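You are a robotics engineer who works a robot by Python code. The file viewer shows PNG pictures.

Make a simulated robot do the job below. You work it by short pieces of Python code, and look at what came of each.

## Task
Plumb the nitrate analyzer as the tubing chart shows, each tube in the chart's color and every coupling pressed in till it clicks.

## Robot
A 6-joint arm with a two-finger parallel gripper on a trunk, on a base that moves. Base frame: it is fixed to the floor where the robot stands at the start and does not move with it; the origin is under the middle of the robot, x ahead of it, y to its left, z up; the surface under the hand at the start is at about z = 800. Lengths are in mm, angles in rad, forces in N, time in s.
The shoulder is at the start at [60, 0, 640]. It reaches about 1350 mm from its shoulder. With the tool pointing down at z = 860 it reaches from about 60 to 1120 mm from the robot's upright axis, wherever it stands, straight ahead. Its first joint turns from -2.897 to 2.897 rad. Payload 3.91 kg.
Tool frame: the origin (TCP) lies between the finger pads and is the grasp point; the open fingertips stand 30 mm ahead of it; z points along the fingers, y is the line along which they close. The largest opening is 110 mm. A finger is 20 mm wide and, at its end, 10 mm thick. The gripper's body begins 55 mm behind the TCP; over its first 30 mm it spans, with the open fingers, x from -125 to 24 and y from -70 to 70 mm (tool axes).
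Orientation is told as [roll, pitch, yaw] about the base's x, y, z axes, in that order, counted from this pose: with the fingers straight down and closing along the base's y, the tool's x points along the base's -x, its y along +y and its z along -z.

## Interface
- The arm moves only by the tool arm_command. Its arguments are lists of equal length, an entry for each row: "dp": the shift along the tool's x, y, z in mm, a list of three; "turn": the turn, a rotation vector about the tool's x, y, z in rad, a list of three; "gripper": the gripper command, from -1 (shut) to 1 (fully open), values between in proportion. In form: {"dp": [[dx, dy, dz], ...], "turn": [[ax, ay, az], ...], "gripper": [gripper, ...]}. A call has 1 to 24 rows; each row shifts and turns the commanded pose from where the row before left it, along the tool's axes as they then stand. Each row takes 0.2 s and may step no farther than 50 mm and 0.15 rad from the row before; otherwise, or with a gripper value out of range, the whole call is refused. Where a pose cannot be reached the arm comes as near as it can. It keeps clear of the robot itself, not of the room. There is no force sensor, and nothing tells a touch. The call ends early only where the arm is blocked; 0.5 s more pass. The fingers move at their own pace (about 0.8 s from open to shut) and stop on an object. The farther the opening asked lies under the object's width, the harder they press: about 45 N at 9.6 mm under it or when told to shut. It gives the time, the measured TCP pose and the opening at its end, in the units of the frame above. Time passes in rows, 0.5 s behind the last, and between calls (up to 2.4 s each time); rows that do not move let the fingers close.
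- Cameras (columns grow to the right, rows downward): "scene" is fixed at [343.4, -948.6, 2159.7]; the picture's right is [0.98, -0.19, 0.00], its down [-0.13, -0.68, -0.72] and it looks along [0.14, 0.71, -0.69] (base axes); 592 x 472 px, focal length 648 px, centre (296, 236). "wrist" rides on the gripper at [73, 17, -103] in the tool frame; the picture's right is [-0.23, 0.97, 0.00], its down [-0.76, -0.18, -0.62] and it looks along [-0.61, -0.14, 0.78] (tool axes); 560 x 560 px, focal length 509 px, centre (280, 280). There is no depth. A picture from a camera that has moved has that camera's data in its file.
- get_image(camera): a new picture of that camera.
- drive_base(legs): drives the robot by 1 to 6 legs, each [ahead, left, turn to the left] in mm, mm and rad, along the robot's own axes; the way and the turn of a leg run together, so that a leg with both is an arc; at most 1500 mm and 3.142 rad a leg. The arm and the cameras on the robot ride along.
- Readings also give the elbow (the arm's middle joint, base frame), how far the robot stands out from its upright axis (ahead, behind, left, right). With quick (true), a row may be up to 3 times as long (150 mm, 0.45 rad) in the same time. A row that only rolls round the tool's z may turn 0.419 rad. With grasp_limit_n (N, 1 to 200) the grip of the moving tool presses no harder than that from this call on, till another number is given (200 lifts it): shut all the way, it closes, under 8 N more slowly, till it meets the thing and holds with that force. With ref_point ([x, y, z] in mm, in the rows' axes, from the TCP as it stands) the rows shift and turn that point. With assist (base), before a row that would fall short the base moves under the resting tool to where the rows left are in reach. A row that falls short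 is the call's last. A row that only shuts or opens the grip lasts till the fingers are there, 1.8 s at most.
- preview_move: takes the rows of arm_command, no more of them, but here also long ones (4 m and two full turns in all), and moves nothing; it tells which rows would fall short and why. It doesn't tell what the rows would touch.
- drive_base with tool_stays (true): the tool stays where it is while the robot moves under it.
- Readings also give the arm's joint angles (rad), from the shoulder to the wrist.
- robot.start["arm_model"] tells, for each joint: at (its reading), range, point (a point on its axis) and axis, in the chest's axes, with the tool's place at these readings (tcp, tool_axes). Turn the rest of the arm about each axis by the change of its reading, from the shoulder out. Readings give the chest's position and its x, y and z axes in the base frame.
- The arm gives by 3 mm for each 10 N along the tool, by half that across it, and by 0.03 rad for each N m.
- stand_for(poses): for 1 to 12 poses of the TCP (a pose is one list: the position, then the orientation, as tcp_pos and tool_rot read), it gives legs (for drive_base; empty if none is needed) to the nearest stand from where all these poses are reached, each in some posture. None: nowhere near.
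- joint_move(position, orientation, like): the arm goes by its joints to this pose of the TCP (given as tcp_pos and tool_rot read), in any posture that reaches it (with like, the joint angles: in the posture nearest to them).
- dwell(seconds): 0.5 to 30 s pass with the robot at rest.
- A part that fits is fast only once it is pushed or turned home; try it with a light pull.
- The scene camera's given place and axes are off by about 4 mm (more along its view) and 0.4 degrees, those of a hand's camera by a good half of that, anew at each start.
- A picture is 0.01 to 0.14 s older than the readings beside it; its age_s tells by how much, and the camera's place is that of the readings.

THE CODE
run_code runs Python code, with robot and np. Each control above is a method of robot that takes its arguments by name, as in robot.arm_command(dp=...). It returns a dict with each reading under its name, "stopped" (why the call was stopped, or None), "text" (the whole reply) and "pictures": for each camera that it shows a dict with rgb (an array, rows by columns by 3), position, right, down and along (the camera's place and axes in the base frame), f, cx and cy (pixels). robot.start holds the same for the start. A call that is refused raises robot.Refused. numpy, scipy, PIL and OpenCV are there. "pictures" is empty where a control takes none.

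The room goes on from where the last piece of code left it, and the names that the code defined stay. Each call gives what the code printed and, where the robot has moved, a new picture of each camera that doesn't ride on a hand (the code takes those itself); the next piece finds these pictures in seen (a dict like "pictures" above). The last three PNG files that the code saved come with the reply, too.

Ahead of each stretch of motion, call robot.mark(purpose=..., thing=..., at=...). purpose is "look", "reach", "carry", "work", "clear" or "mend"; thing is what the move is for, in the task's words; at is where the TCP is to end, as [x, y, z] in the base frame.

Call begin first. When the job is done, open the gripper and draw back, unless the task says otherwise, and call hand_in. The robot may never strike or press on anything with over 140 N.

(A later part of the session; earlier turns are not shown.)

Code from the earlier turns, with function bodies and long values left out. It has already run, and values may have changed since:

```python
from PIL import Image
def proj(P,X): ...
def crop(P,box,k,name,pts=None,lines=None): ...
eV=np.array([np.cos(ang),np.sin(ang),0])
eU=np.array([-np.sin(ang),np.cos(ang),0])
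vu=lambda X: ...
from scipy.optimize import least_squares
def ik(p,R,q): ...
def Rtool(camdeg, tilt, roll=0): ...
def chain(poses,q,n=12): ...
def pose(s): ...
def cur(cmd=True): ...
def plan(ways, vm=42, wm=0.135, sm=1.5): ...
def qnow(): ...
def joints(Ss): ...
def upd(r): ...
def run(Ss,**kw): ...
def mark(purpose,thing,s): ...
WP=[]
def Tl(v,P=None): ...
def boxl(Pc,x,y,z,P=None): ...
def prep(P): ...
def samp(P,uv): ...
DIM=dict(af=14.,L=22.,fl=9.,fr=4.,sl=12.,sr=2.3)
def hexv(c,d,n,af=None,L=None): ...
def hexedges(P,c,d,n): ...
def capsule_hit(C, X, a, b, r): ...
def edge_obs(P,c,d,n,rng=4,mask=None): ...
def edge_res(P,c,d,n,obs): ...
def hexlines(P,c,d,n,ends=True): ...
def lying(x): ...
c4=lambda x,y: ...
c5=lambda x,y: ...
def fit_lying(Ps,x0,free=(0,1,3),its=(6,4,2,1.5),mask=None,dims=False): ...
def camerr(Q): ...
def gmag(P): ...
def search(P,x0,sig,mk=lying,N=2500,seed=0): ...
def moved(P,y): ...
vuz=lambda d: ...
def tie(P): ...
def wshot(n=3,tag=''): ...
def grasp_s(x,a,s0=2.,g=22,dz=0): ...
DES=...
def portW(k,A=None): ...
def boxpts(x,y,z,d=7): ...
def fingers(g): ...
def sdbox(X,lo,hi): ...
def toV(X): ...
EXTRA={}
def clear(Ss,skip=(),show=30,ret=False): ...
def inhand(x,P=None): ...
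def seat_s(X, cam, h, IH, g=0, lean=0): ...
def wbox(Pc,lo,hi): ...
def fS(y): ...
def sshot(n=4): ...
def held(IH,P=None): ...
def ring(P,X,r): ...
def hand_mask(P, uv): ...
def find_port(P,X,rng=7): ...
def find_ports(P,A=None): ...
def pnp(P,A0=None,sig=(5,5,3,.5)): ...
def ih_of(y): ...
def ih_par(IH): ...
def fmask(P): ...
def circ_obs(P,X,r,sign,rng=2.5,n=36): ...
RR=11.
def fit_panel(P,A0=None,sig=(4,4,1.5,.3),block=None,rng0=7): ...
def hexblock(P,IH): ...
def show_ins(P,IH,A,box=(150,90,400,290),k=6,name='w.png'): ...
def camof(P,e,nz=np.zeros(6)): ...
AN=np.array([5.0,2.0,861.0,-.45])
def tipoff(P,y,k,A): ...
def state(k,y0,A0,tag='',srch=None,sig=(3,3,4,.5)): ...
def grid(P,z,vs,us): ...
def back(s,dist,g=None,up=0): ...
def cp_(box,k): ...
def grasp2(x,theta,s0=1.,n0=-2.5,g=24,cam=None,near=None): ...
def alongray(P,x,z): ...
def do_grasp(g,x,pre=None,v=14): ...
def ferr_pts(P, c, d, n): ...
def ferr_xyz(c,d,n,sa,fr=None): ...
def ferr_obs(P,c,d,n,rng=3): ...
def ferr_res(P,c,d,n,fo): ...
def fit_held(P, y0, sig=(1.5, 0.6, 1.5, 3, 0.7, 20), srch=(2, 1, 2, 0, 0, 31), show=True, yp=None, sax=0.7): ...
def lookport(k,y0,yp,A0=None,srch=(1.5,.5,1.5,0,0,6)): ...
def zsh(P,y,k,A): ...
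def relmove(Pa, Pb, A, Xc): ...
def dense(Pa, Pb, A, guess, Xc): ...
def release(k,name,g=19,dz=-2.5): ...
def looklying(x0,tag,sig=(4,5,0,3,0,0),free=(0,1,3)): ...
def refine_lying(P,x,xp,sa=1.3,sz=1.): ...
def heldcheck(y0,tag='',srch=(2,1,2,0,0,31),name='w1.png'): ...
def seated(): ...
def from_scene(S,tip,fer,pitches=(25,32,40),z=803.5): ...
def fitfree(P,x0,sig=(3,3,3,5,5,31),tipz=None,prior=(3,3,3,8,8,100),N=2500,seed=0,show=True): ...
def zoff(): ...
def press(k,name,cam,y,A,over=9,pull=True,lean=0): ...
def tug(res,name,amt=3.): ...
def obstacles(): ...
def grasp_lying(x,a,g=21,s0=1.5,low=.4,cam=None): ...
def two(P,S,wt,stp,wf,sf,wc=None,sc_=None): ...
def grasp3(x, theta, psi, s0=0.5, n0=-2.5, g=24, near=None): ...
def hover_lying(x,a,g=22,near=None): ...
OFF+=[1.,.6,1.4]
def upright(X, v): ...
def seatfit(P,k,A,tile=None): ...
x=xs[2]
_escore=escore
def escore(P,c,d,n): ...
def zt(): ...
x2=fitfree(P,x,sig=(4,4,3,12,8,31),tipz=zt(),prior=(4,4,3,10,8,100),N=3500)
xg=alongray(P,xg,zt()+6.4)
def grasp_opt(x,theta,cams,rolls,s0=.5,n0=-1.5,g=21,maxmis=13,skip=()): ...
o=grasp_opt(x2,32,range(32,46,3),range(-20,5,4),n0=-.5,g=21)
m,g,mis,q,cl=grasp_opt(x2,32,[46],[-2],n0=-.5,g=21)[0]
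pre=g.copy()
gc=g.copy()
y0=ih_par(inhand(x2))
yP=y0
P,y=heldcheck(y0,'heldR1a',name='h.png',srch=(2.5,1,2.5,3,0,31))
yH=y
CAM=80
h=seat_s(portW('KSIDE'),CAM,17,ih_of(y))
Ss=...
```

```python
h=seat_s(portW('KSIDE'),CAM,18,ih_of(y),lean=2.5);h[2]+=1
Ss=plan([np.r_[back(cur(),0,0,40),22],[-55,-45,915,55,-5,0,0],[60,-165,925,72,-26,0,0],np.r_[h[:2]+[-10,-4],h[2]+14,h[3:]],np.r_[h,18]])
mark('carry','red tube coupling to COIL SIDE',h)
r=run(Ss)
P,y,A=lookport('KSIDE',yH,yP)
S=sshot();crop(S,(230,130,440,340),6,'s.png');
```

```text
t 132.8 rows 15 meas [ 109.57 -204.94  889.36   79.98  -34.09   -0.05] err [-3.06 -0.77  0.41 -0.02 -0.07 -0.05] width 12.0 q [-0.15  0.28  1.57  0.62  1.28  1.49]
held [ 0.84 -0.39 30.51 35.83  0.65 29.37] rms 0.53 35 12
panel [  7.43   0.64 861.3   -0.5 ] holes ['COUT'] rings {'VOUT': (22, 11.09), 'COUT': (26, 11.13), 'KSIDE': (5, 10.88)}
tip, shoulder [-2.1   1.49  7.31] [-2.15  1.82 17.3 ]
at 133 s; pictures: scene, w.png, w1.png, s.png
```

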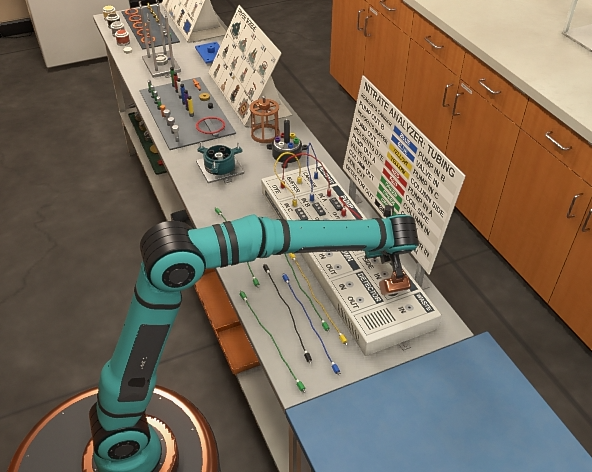

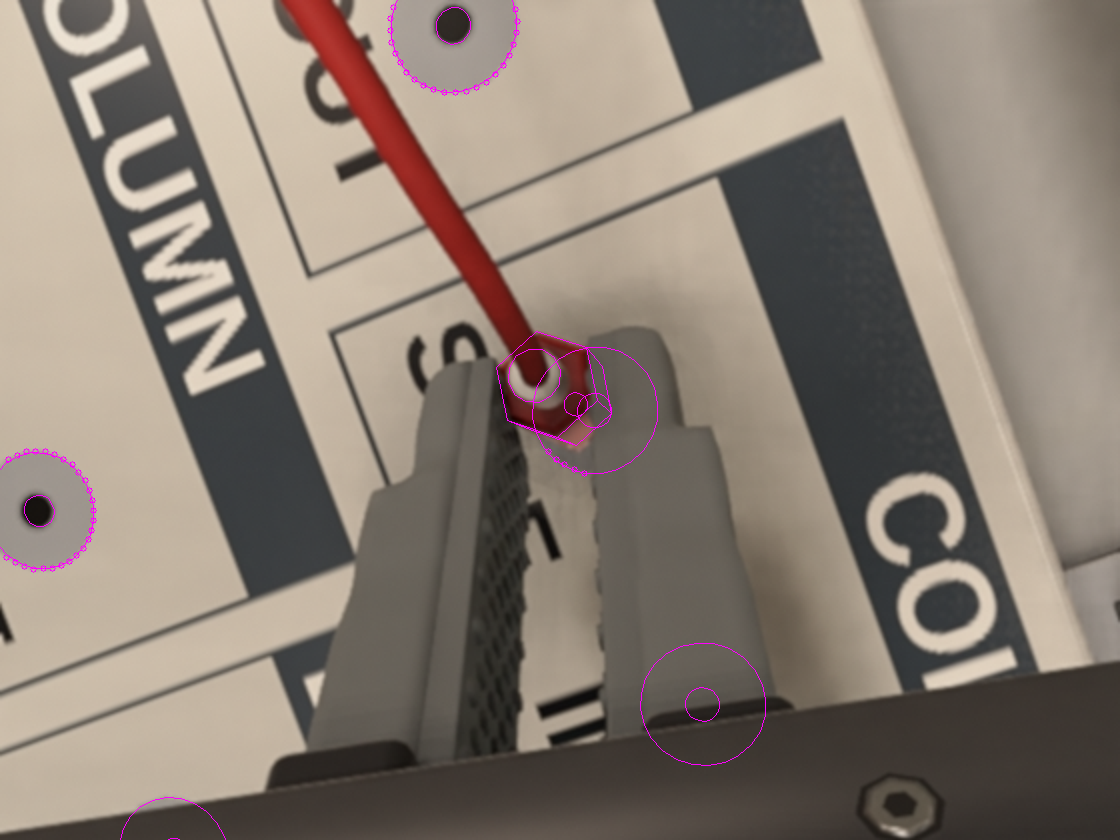

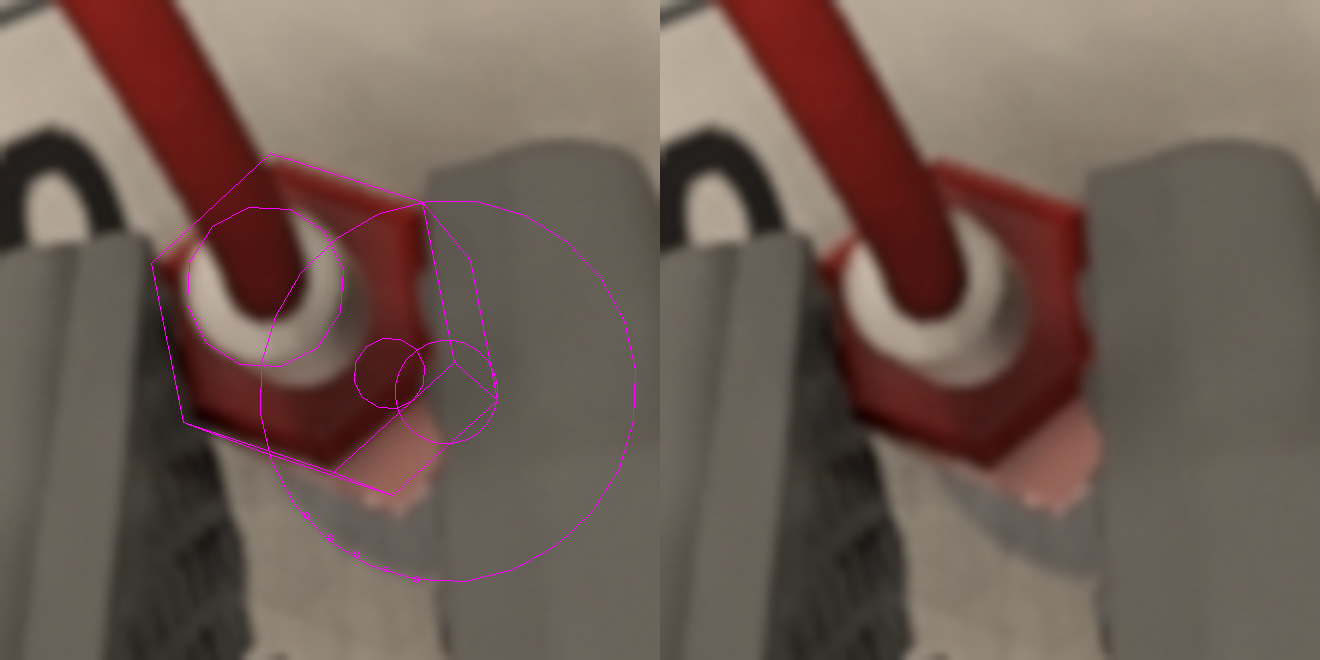

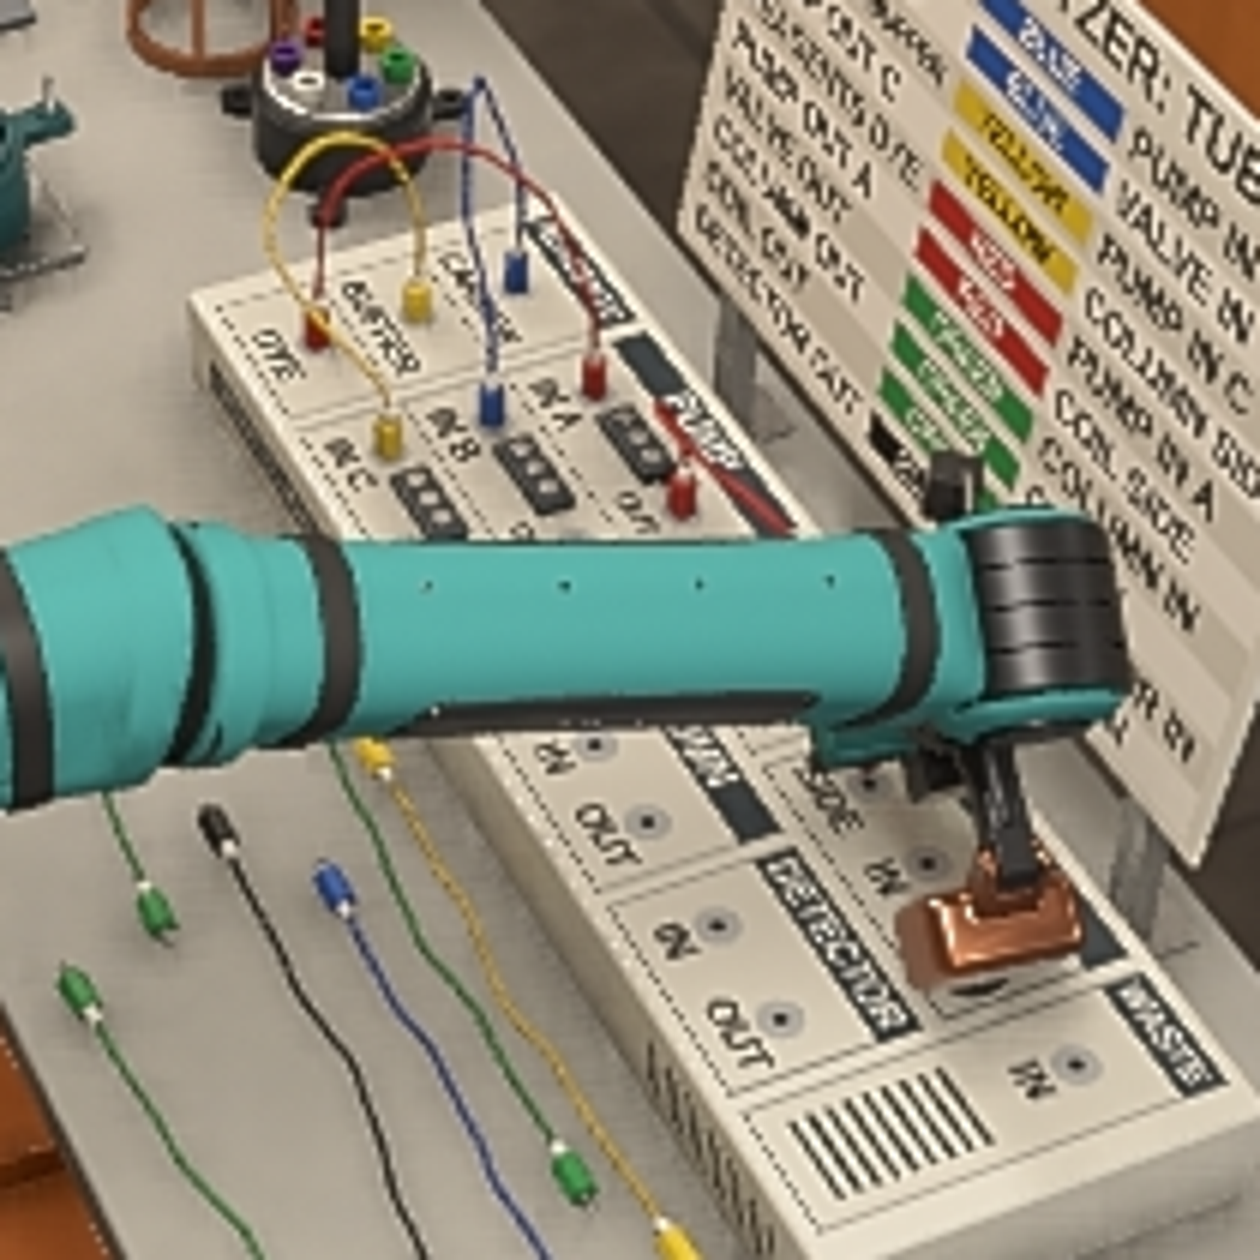

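```python
P8_=wshot(10,'hovKSIDE2');Ph=[Q for Q in WP if Q['tag']=='heldR1a'][0]
ims=[]
for Q in(Ph,P8_):
    im=crop(Q,(245,160,310,230),12,'t.png').astype(float);ims.append((np.clip(im/200,0,1)**.75*255).astype(np.uint8))
Image.fromarray(np.hstack(ims)).save('t.png')
```

```text
at 133 s; pictures: t.png
```

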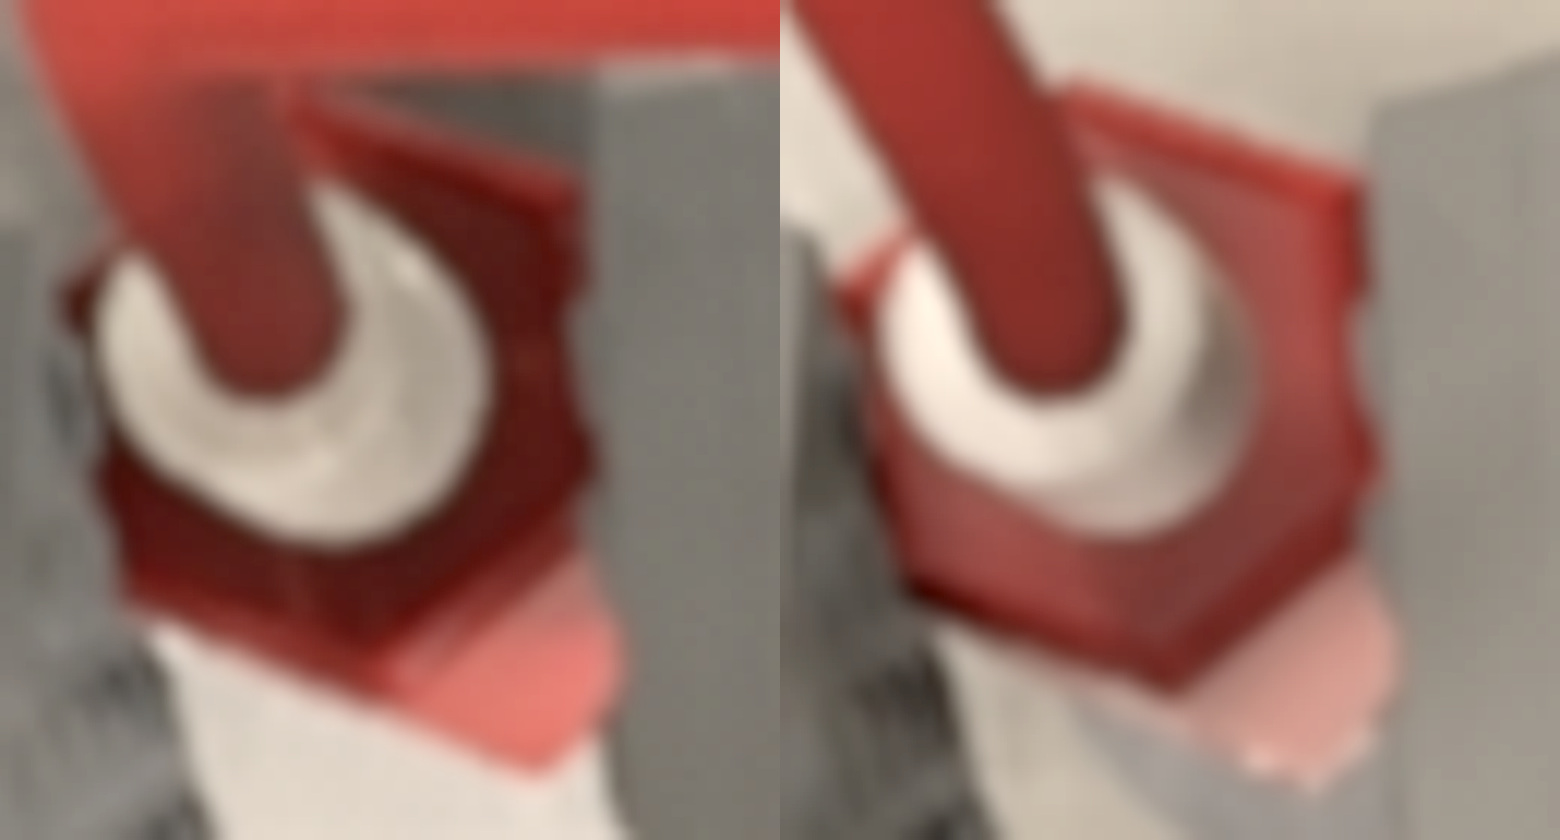

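```python
c_=cp_((245,160),12)
def fit_pts(P,y0,rear,front,ferr=None,base=None,yp=None):
    y0=np.array(y0,float);yp=y0 if yp is None else yp;d0=ih_of(yp)[1]
    F,B=hexv(*held(ih_of(y0),P));ir=[np.argmin(np.linalg.norm(proj(P,B)-q,axis=1)) for q in rear];if_=[np.argmin(np.linalg.norm(proj(P,F)-q,axis=1)) for q in front]
    def f(v):
        c,d,n=held(ih_of(v),P);F,B=hexv(c,d,n);r_=[(proj(P,B[ir])-rear).ravel(),(proj(P,F[if_])-front).ravel()*2]
        if ferr is not None:r_+=[proj(P,c-d*(DIM['L']/2+DIM['fl']))-ferr,proj(P,c-d*DIM['L']/2)-base]
        return np.r_[np.concatenate(r_)/.7,(v[:3]-yp[:3])@d0/1.,v[4]/1.]
    s=least_squares(f,y0);print(s.x,s.fun);return s.x
ym=fit_pts(P8_,y,np.array([c_(295,75),c_(400,698),c_(118,595),c_(55,290)]),np.array([c_(535,787)]),c_(262,335),c_(320,385),yp=yP)
show_ins(P8_,ih_of(ym),A,box=(235,150,325,240),k=10,name='t.png')
```

```text
[ 0.16 -0.21 30.55 38.31  1.32 30.36] [-0.61 -0.17  0.17  1.18 -1.59  1.02 -0.67 -0.15 -0.28 -0.41  0.11 -1.69  3.05  0.67  0.86  1.32]
at 133 s; pictures: t.png
```

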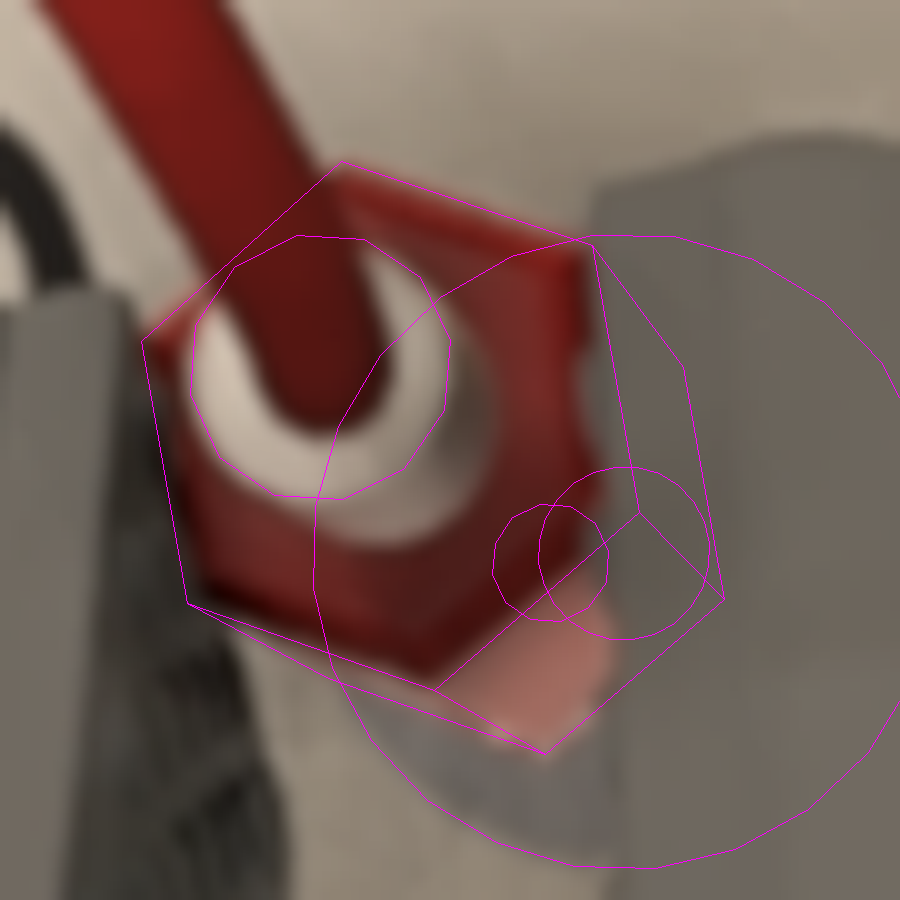

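```python
y=np.r_[.4,-.35,30.6,37.5,.5,30];IH=ih_of(y);X=portW('KSIDE',A);X[2]=861.3
s1=seat_s(X,CAM,13,IH,lean=1.2);s2=seat_s(X,CAM,4.5,IH,lean=1.2);clear(s2,show=12)
IH2=ih_of([-.5,-.45,29.3,28,0,30]);s3=seat_s(X,CAM,4,IH2,g=17.5);s3[1]+=.6;s2o=s2.copy();s2o[6]=17.5;s3c=s3.copy();s3c[6]=0
mark('work','set red coupling in COIL SIDE and grip it more upright',s3)
run(plan([np.r_[s1,10],np.r_[s2,6]],sm=1))
print('stem in: give',cur(False)[2]-cur()[2]);assert cur(False)[2]-cur()[2]<4.5
run(np.array([s2o,(s2o+s3)/2,s3,s3,s3c,s3c]))
P=wshot(tag='regKSIDE');yP=np.array([-.5,-.45,29.3,30,0,30.])
y=fit_held(P,yP,srch=(2,.5,2,3,0,10),sig=(2,.6,2,4,.7,20),sax=1.5);A2=fit_panel(P,A,sig=(3,3,2,.3),block=hexblock(P,ih_of(y)));print(tipoff(P,y,'KSIDE',A2))
show_ins(P,ih_of(y),A2,box=(215,135,325,245),k=6,name='w1.png');a=np.array(Image.open('w1.png'));b=crop(P,(215,135,325,245),6,'w1.png');Image.fromarray(np.hstack([a,b])).save('w1.png')
```

```text
clear: [(5.3, 'copper', 'analyzer', 0), (10.5, 'fing', 'analyzer', 0)]
t 133.7 rows 4 meas [ 112.6  -206.26  880.61   80.08  -36.9     0.09] err [-2.21 -0.46  4.16  0.08 -0.6   0.09] width 12.0 q [-0.14  0.29  1.58  0.68  1.27  1.45]
stem in: give 4.164956117390943
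t 135.8 rows 6 meas [ 114.33 -205.53  876.12   79.82  -28.02   -0.25] err [-0.88 -1.51  0.8  -0.18 -0.02 -0.25] width 12.0 q [-0.18  0.29  1.56  0.51  1.25  1.55]
held [ 0.43 -1.02 29.06 29.04 -1.55 30.69] rms 0.27 42 18
panel [  6.3    0.69 861.62  -0.39] holes [] rings {'VOUT': (12, 11.04), 'COUT': (10, 10.97), 'KSIDE': (4, 11.29)}
(array([-0.31,  0.88, -5.66]), array([-0.02,  1.01,  4.34]))
at 136 s; pictures: scene, w1.png
```

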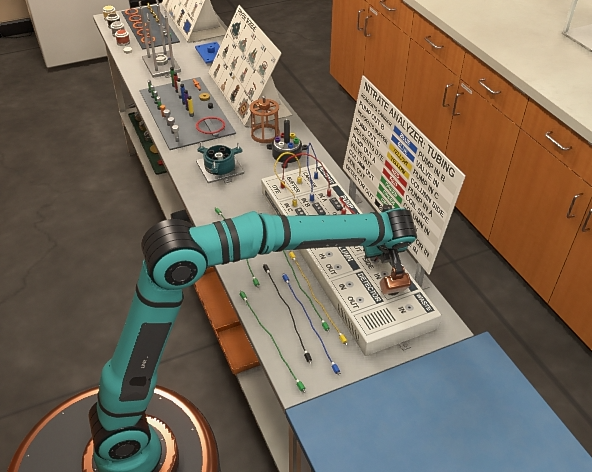

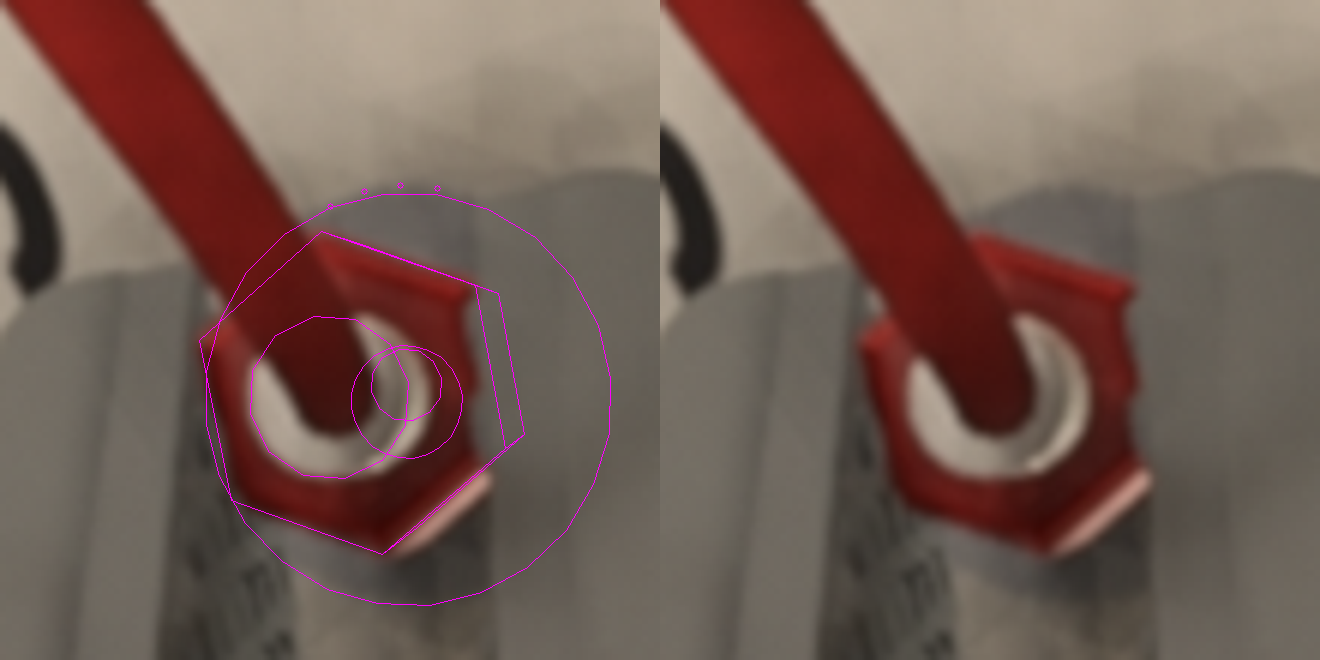

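```python
def press_in(k,name,cam,y,X,over=9.5,off=None):
    # the stem is in the hole already
    IH=ih_of(y);off=zoff() if off is None else off;X=X.copy();X[2]=862.2-off
    mark('work','press %s home'%name,seat_s(X,cam,0,IH))
    run(plan([np.r_[seat_s(X,cam,-over,IH),5]],sm=1.2))
    z1=cur(False)[2]-off-seat_s(X,cam,0,IH)[2]
    A=np.r_[vu(X)-vu(portW(k))+AN[:2],X[2],AN[3]]
    P1=wshot(tag='press'+k);y1=fit_held(P1,y,srch=None,yp=y);A1=fit_panel(P1,np.r_[A[:2],X[2]-over-z1,A[3]],sig=(3,3,2,.5),block=hexblock(P1,ih_of(y1)))
    print('PRESSED shoulder by reading %.1f'%z1,'by picture',*tipoff(P1,y1,k,A1),'side shift',A1[:2]-A[:2])
    res=dict(k=k,cam=cam,y=y,A=A,X=X,IH=IH,P1=P1,y1=y1,A1=A1,z1=z1,lean=0)
    show_ins(P1,ih_of(y1),A1,box=(0,0,560,420),k=2,name='w.png')
    if z1<2.3: tug(res,name)
    return res
OFF+=[.4,.8,.6,.8]
y=np.r_[.3,-.5,29.2,30,0,30];X=(portW('KSIDE',A)+portW('KSIDE',A2))/2+.4*eU
res=press_in('KSIDE','red coupling in COIL SIDE',CAM,y,X)
S=sshot();crop(S,(230,130,440,340),6,'s.png');
```

```text
t 137.2 rows 5 meas [ 113.62 -205.02  869.31   79.69  -30.71   -0.74] err [-1.16 -0.3   7.7  -0.31 -0.71 -0.74] width 12.0 q [-0.17  0.29  1.58  0.56  1.24  1.5 ]
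held [ 0.02 -0.7  29.06 30.59 -0.2  29.11] rms 0.23 27 17
panel [  7.01   0.79 854.52  -0.45] holes [] rings {'KSIDE': (5, 11.05)}
PRESSED shoulder by reading -2.4 by picture [ -0.48  -0.18 -12.48] [-0.43 -0.08 -2.48] side shift [ 0.13 -0.29]
t 138.8 rows 3 meas [ 113.11 -206.01  871.8    79.75  -29.91   -0.35] err [-1.67 -1.28  0.14 -0.25  0.09 -0.35] width 12.0 q [-0.17  0.29  1.57  0.55  1.25  1.52]
PULLED: hand held down by 0.5, moved [0.07 0.07 3.11]
at 139 s; pictures: scene, w.png, s.png
```

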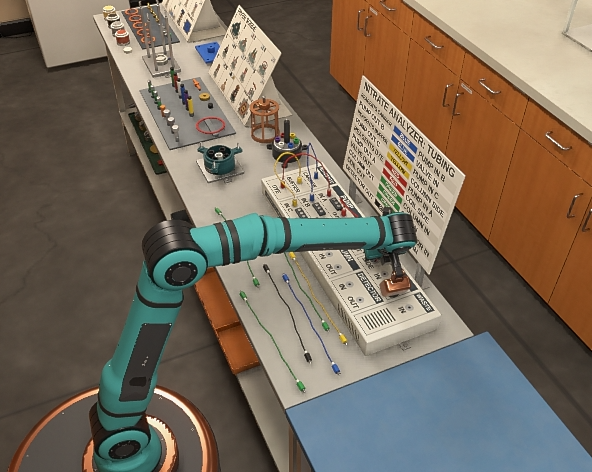

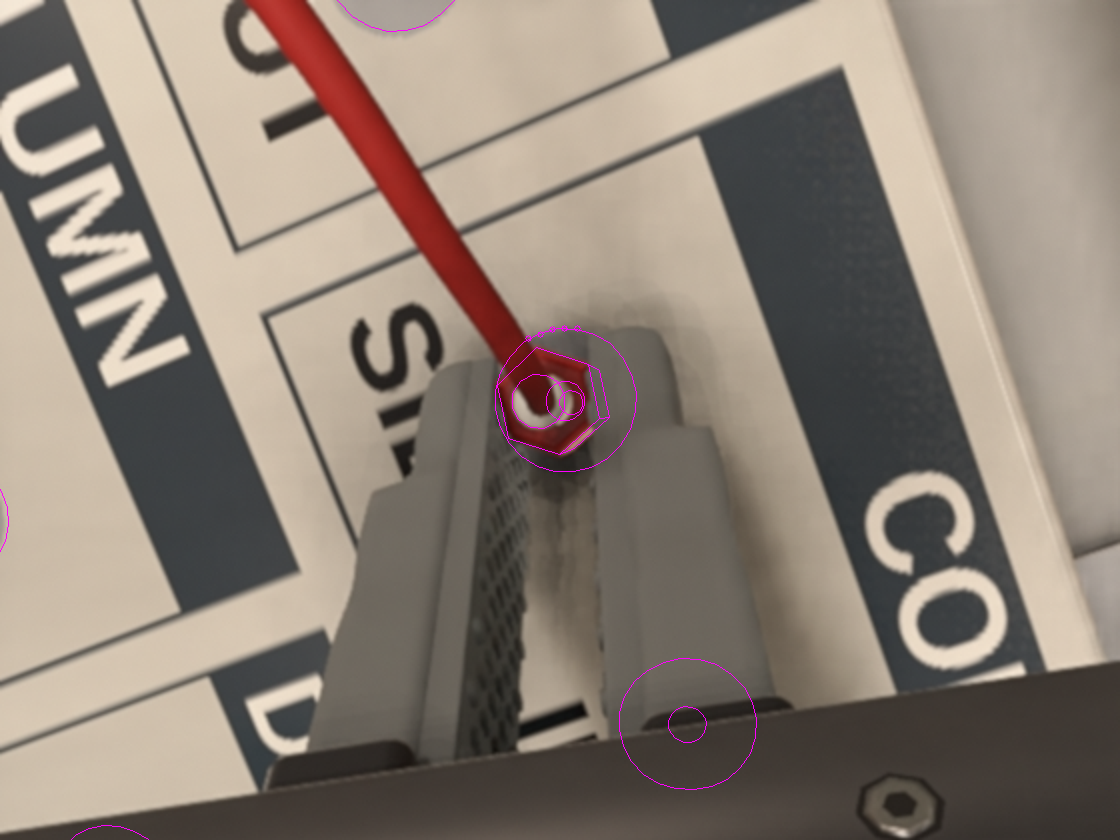

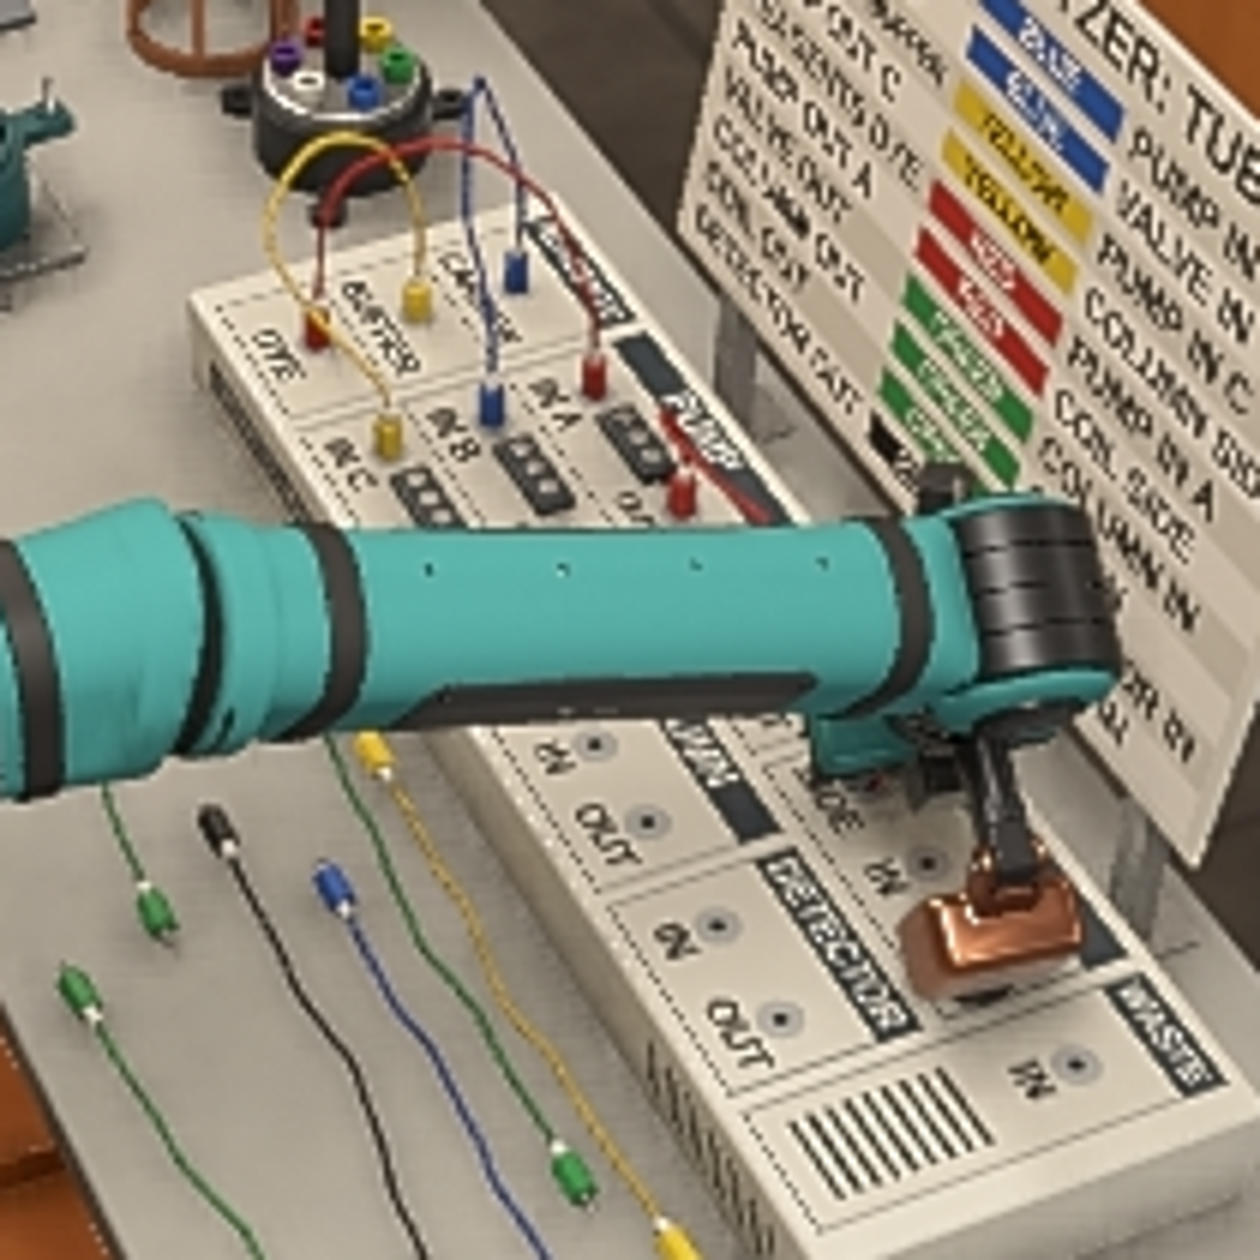

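```python
yH=res['y1'].copy();yH[4]=0;IH=ih_of(yH);X=res['X'].copy()
h=seat_s(X,CAM,12,IH)
mark('mend','red coupling at COIL SIDE',h)
run(plan([np.r_[h,9]],sm=1))
P,y,A=lookport('KSIDE',yH,yH,A0=res['A'],srch=None)
```

```text
t 140.4 rows 3 meas [ 113.37 -205.22  884.19   79.87  -30.65    0.05] err [-1.67 -0.77  1.06 -0.13 -0.06  0.05] width 12.0 q [-0.17  0.29  1.55  0.56  1.27  1.53]
held [ 0.4  -1.03 29.07 29.16 -1.4  30.65] rms 0.32 42 11
panel [  6.35   0.28 860.31  -0.3 ] holes [] rings {'VOUT': (18, 11.04), 'COUT': (19, 11.01), 'KSIDE': (6, 11.05)}
tip, shoulder [-0.65  1.49  3.43] [-0.46  1.2  13.42]
at 140 s; pictures: scene, w.png, w1.png
```

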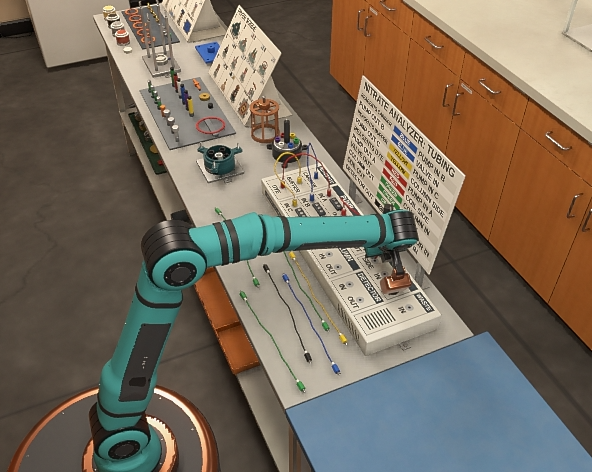

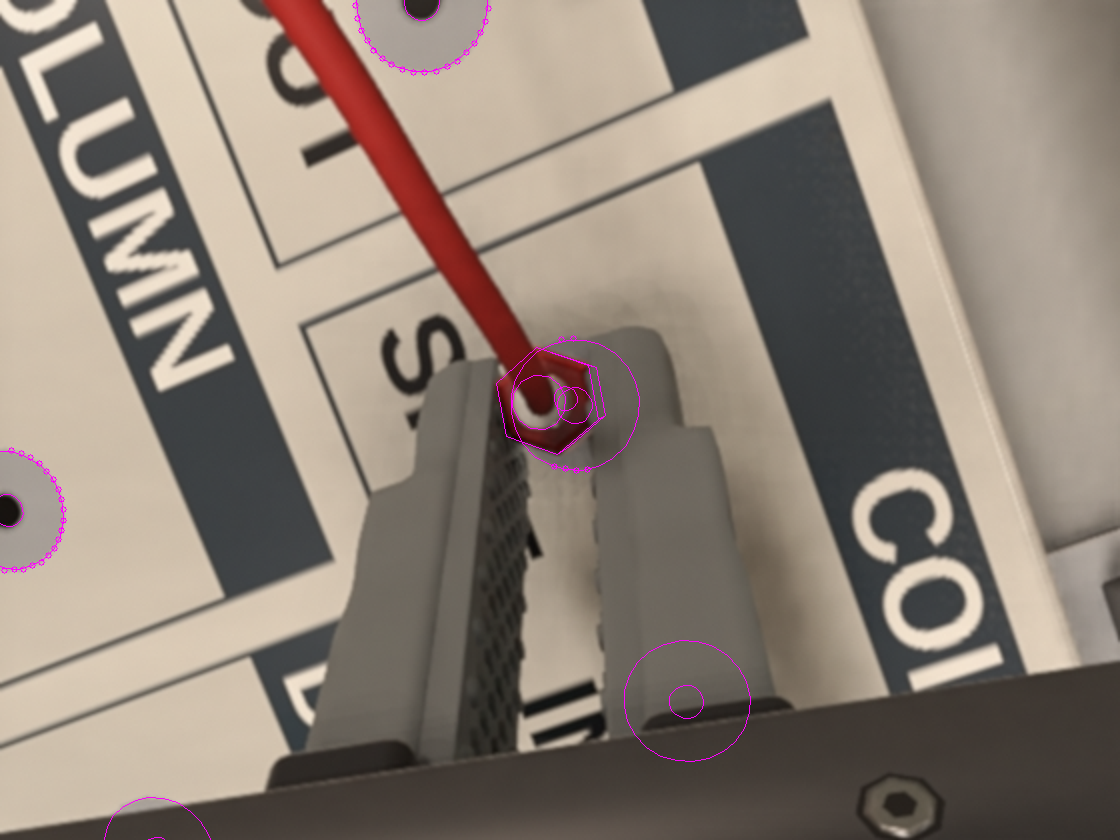

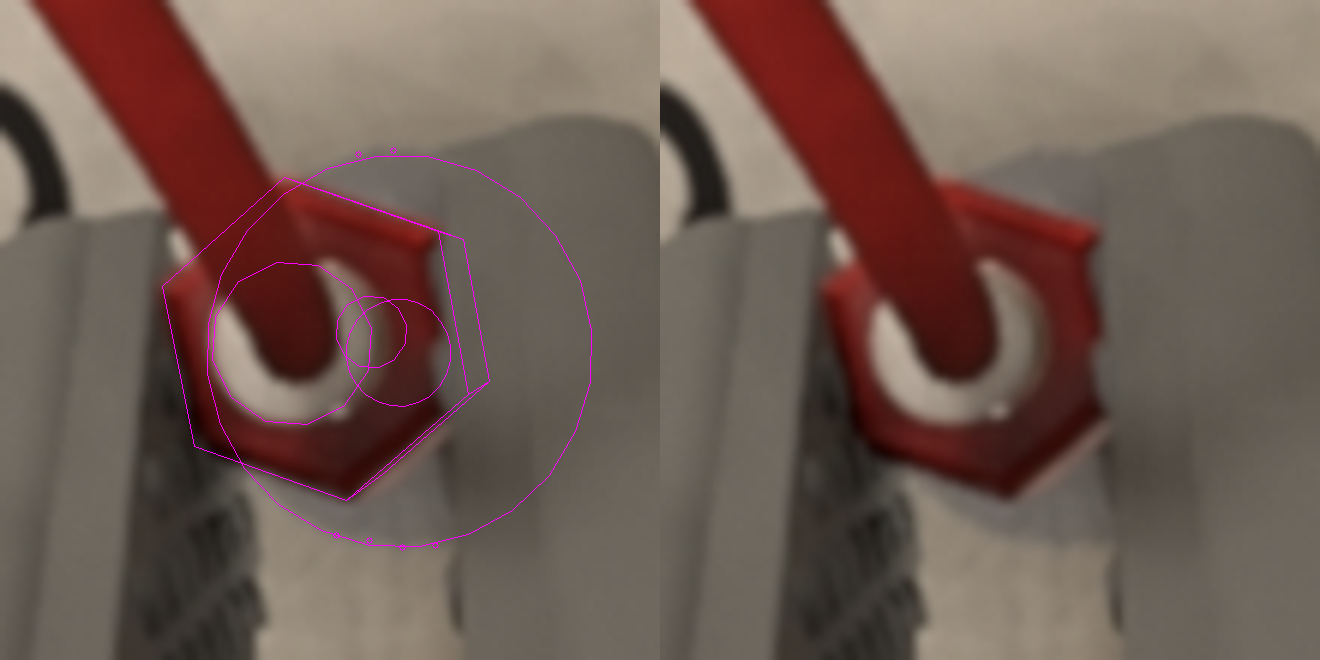

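```python
y=yH.copy();y[1]=-.6
res=press('KSIDE','red coupling in COIL SIDE',CAM,y,A,over=12.5)
print('deeper than the first press by',relmove([Q for Q in WP if Q['tag']=='pressKSIDE'][0],res['P1'],[Q for Q in WP if Q['tag']=='pressKSIDE'][0]['A'],portW('KSIDE',[Q for Q in WP if Q['tag']=='pressKSIDE'][0]['A'])))
```

```text
t 141.8 rows 6 meas [ 113.02 -206.01  869.39   79.74  -31.4    -0.44] err [-1.91 -1.07 10.93 -0.26 -0.81 -0.44] width 12.0 q [-0.16  0.29  1.58  0.58  1.24  1.5 ]
held [ 0.11 -0.7  28.97 30.25 -0.1  29.56] rms 0.33 30 16
panel [  6.57   0.57 851.28  -0.27] holes [] rings {'KSIDE': (5, 11.02)}
PRESSED shoulder by reading -2.4 by picture [ -0.46  -0.18 -12.28] [-0.46 -0.24 -2.28]
t 142.6 rows 3 meas [ 113.18 -205.94  869.46   79.81  -30.54    0.15] err [-1.75 -1.   -2.12 -0.19  0.05  0.15] width 12.0 q [-0.17  0.3   1.57  0.56  1.25  1.51]
PULLED: hand held down by 2.9, moved [0.06 0.04 0.02]
deeper than the first press by [-0.11 -0.3   0.05]
at 143 s; pictures: scene, w.png
```

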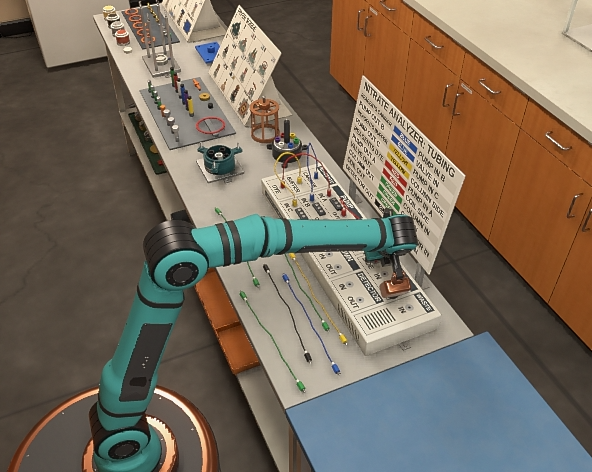

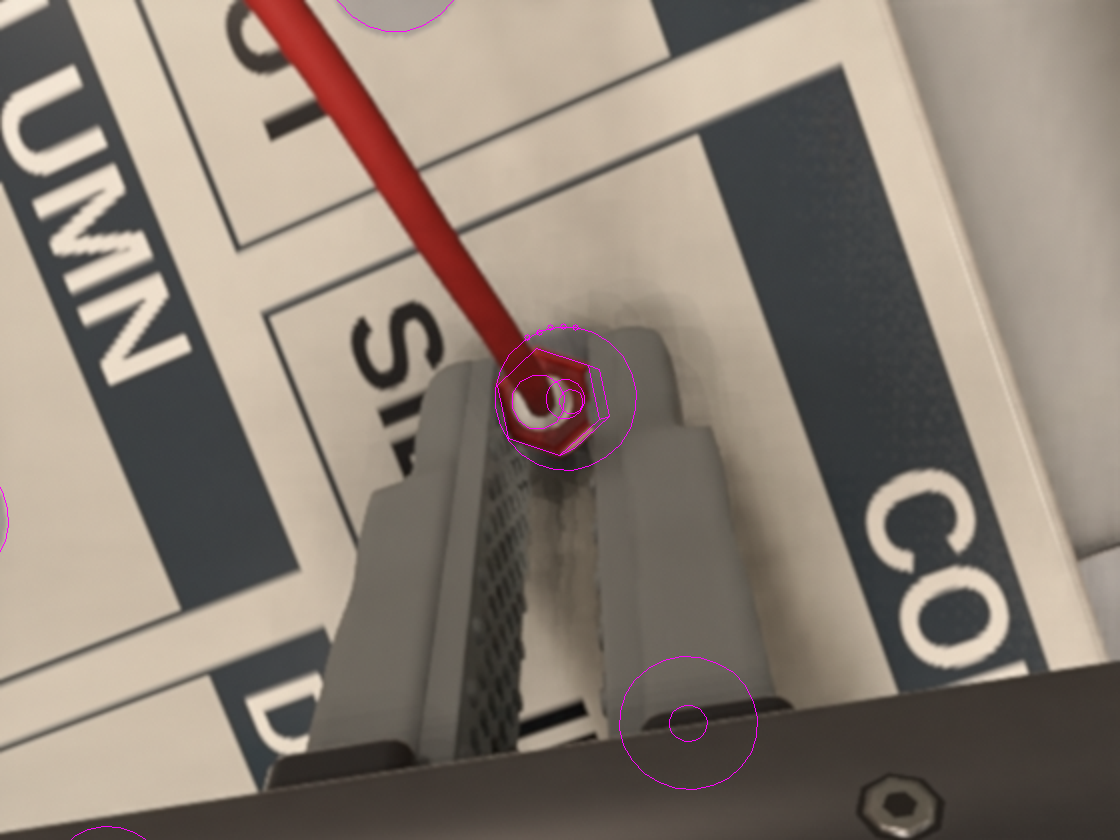

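```python
so=release('KSIDE','red coupling in COIL SIDE',dz=-3);seated()
AN=np.array([5.6,1.2,861.,-.42])
IHg=ih_of([-.3,-.45,29.3,31,0,0]);XB=portW('INB')
g=seat_s(XB,90,0,IHg,g=24);h=back(g,34)
Ss=plan([np.r_[back(so,22),14],back(so,55,24,15),[52,-170,955,86,-30,0,24],[56,20,950,90,-31,0,24],np.r_[h,20]]);print(len(Ss),joints(Ss)[-1]);clear(np.vstack([Ss[2:],g]),show=25)
mark('mend','blue coupling in PUMP IN B',g)
r=run(Ss)
P=wshot(tag='hovINB2');A=fit_panel(P,sig=(4,4,1.5,.3))
tiles=[seatfit(P,k,A) for k in('INB','INA','INC') if (proj(P,portW(k,A))>25).all() and (proj(P,portW(k,A))<535).all()]
Image.fromarray(np.hstack(tiles)).save('t.png')
L=[]
for k in DES:
    if (portW(k,A)-P['position'])@P['along']>30: L+=ring(P,portW(k,A),RR)
crop(P,(0,0,560,420),2,'w.png',lines=L);
```

```text
t 143.3 rows 2 meas [ 112.87 -205.99  869.27   79.78  -30.94   -0.1 ] err [-2.06 -1.05  0.69 -0.22 -0.35 -0.1 ] width 18.9 q [-0.16  0.29  1.58  0.57  1.25  1.51]
16 [-0.54  0.31  1.51  0.55  1.19  1.72]
clear: [(3.5, 'fing', 'INB', 14), (4.8, 'fing', 'analyzer', 14), (10.9, 'fing', 'blk1', 14), (12.4, 'copper', 'analyzer', 14), (15.1, 'fing', 'KSIDE', 0), (20.1, 'copper', 'OUTA', 14), (22.5, 'fing', 'INA', 14), (24.5, 'fing', 'INC', 14)]
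t 147.0 rows 16 meas [ 63.41  83.66 903.32  89.89 -31.11   0.05] err [-1.37 -0.21  3.22 -0.11 -0.11  0.05] width 23.8 q [-0.55  0.3   1.51  0.56  1.2   1.72]
panel [  5.6    1.2  861.    -0.42] holes [] rings {}
INB      in hovINB2      height 0.6 lean (-1.1,2.5) ring pts 32 shift [ 0.19 -0.95] view 8 deg edges 56
INA      in hovINB2      height 0.8 lean (-0.6,-0.0) ring pts 35 shift [-0.53 -0.93] view 13 deg edges 75
INC      in hovINB2      height 1.1 lean (0.1,1.8) ring pts 50 shift [ 0.58 -1.05] view 22 deg edges 74
at 147 s; pictures: scene, t.png, w.png
```

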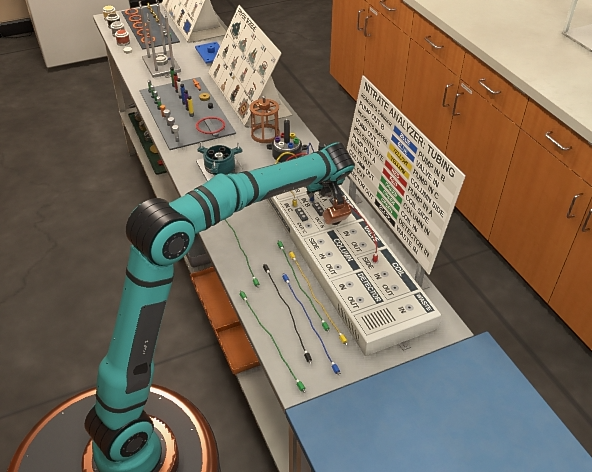

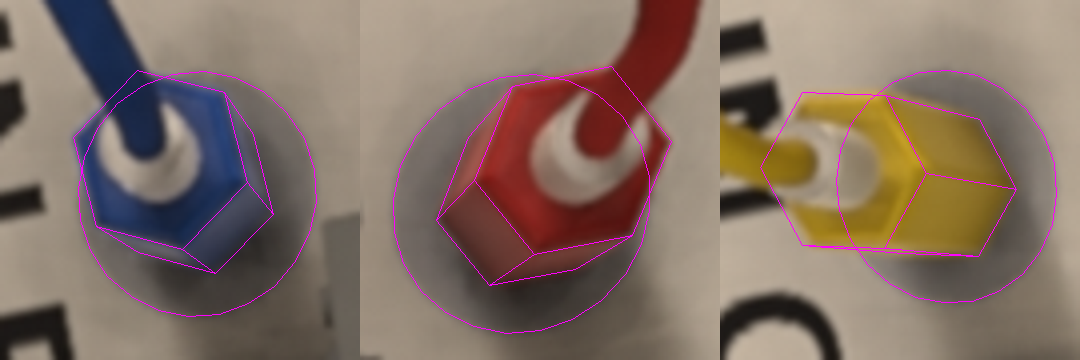

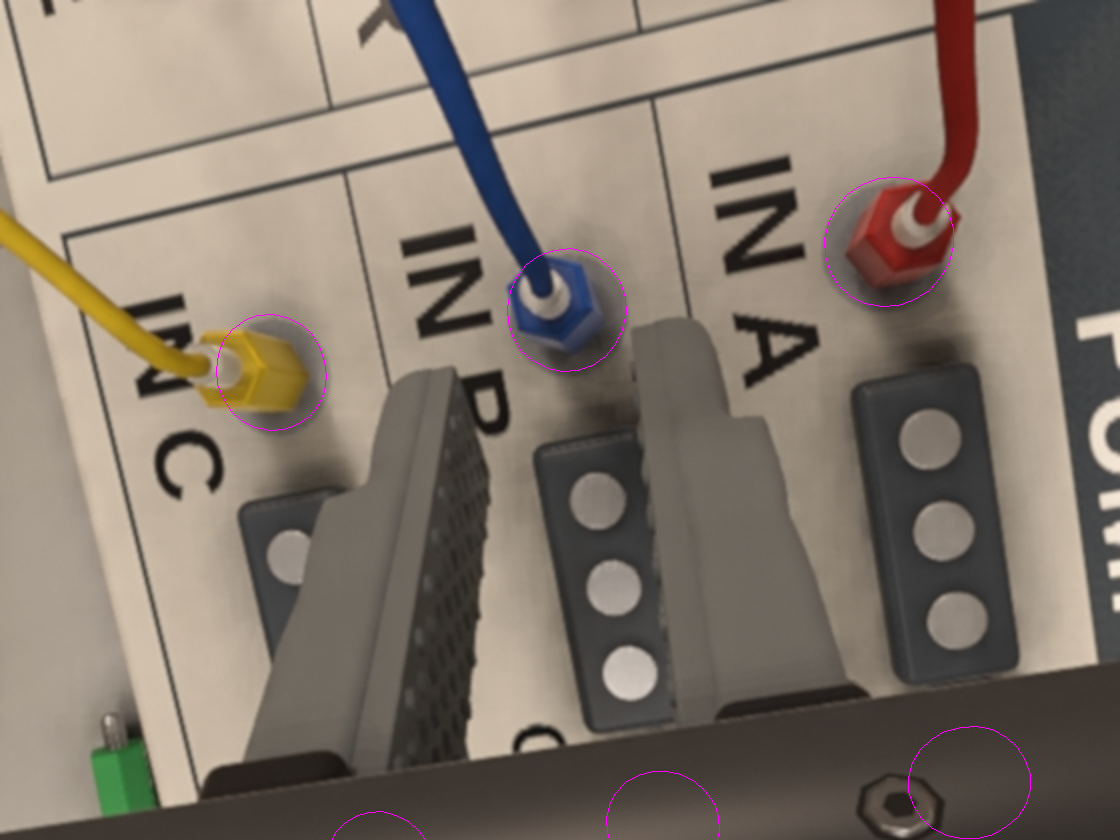

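```python
X=portW('INB',A)+.25*eV-.6*eU;X[2]=859.5
g=seat_s(X,91,0,IHg,g=22);gc=g.copy();gc[6]=0
mark('work','light pull on blue coupling in PUMP IN B',g)
run(np.vstack([plan([np.r_[g,14]],sm=1.2),g]));Pa=wshot(tag='INBopen')
run(np.array([gc,gc]));Pb=wshot(tag='INBshut');Ab=np.r_[A[:2]+[.25,-.6],859.5,A[3]]
print('closing moved the hand',relmove(Pa,Pb,Ab,X))
up=gc.copy();up[2]+=3.3
run(np.array([(gc+up)/2,up]));Pc=wshot(tag='INBpull');print('pull moved the hand',relmove(Pb,Pc,Ab,X))
Image.fromarray(np.hstack([crop(Q,(210,130,340,260),4,'t.png') for Q in(Pa,Pb,Pc)])).save('t.png')
```

```text
t 148.1 rows 5 meas [ 64.95 100.54 872.71  90.75 -31.46   0.05] err [-0.07 -0.26  3.25 -0.25 -0.46  0.05] width 22.5 q [-0.56  0.32  1.54  0.57  1.15  1.69]
t 149.3 rows 2 meas [ 64.68 100.63 872.73  90.86 -31.17  -0.44] err [-0.34 -0.17  3.28 -0.14 -0.17 -0.44] width 11.6 q [-0.56  0.32  1.54  0.56  1.15  1.69]
closing moved the hand [-0.26  0.07 -0.12]
t 150.0 rows 2 meas [ 64.05 100.24 872.02  90.78 -30.77  -0.  ] err [-0.97 -0.56 -0.73 -0.22  0.23 -0.  ] width 11.6 q [-0.56  0.32  1.53  0.56  1.16  1.7 ]
pull moved the hand [0.06 0.06 0.03]
at 150 s; pictures: scene, t.png
```

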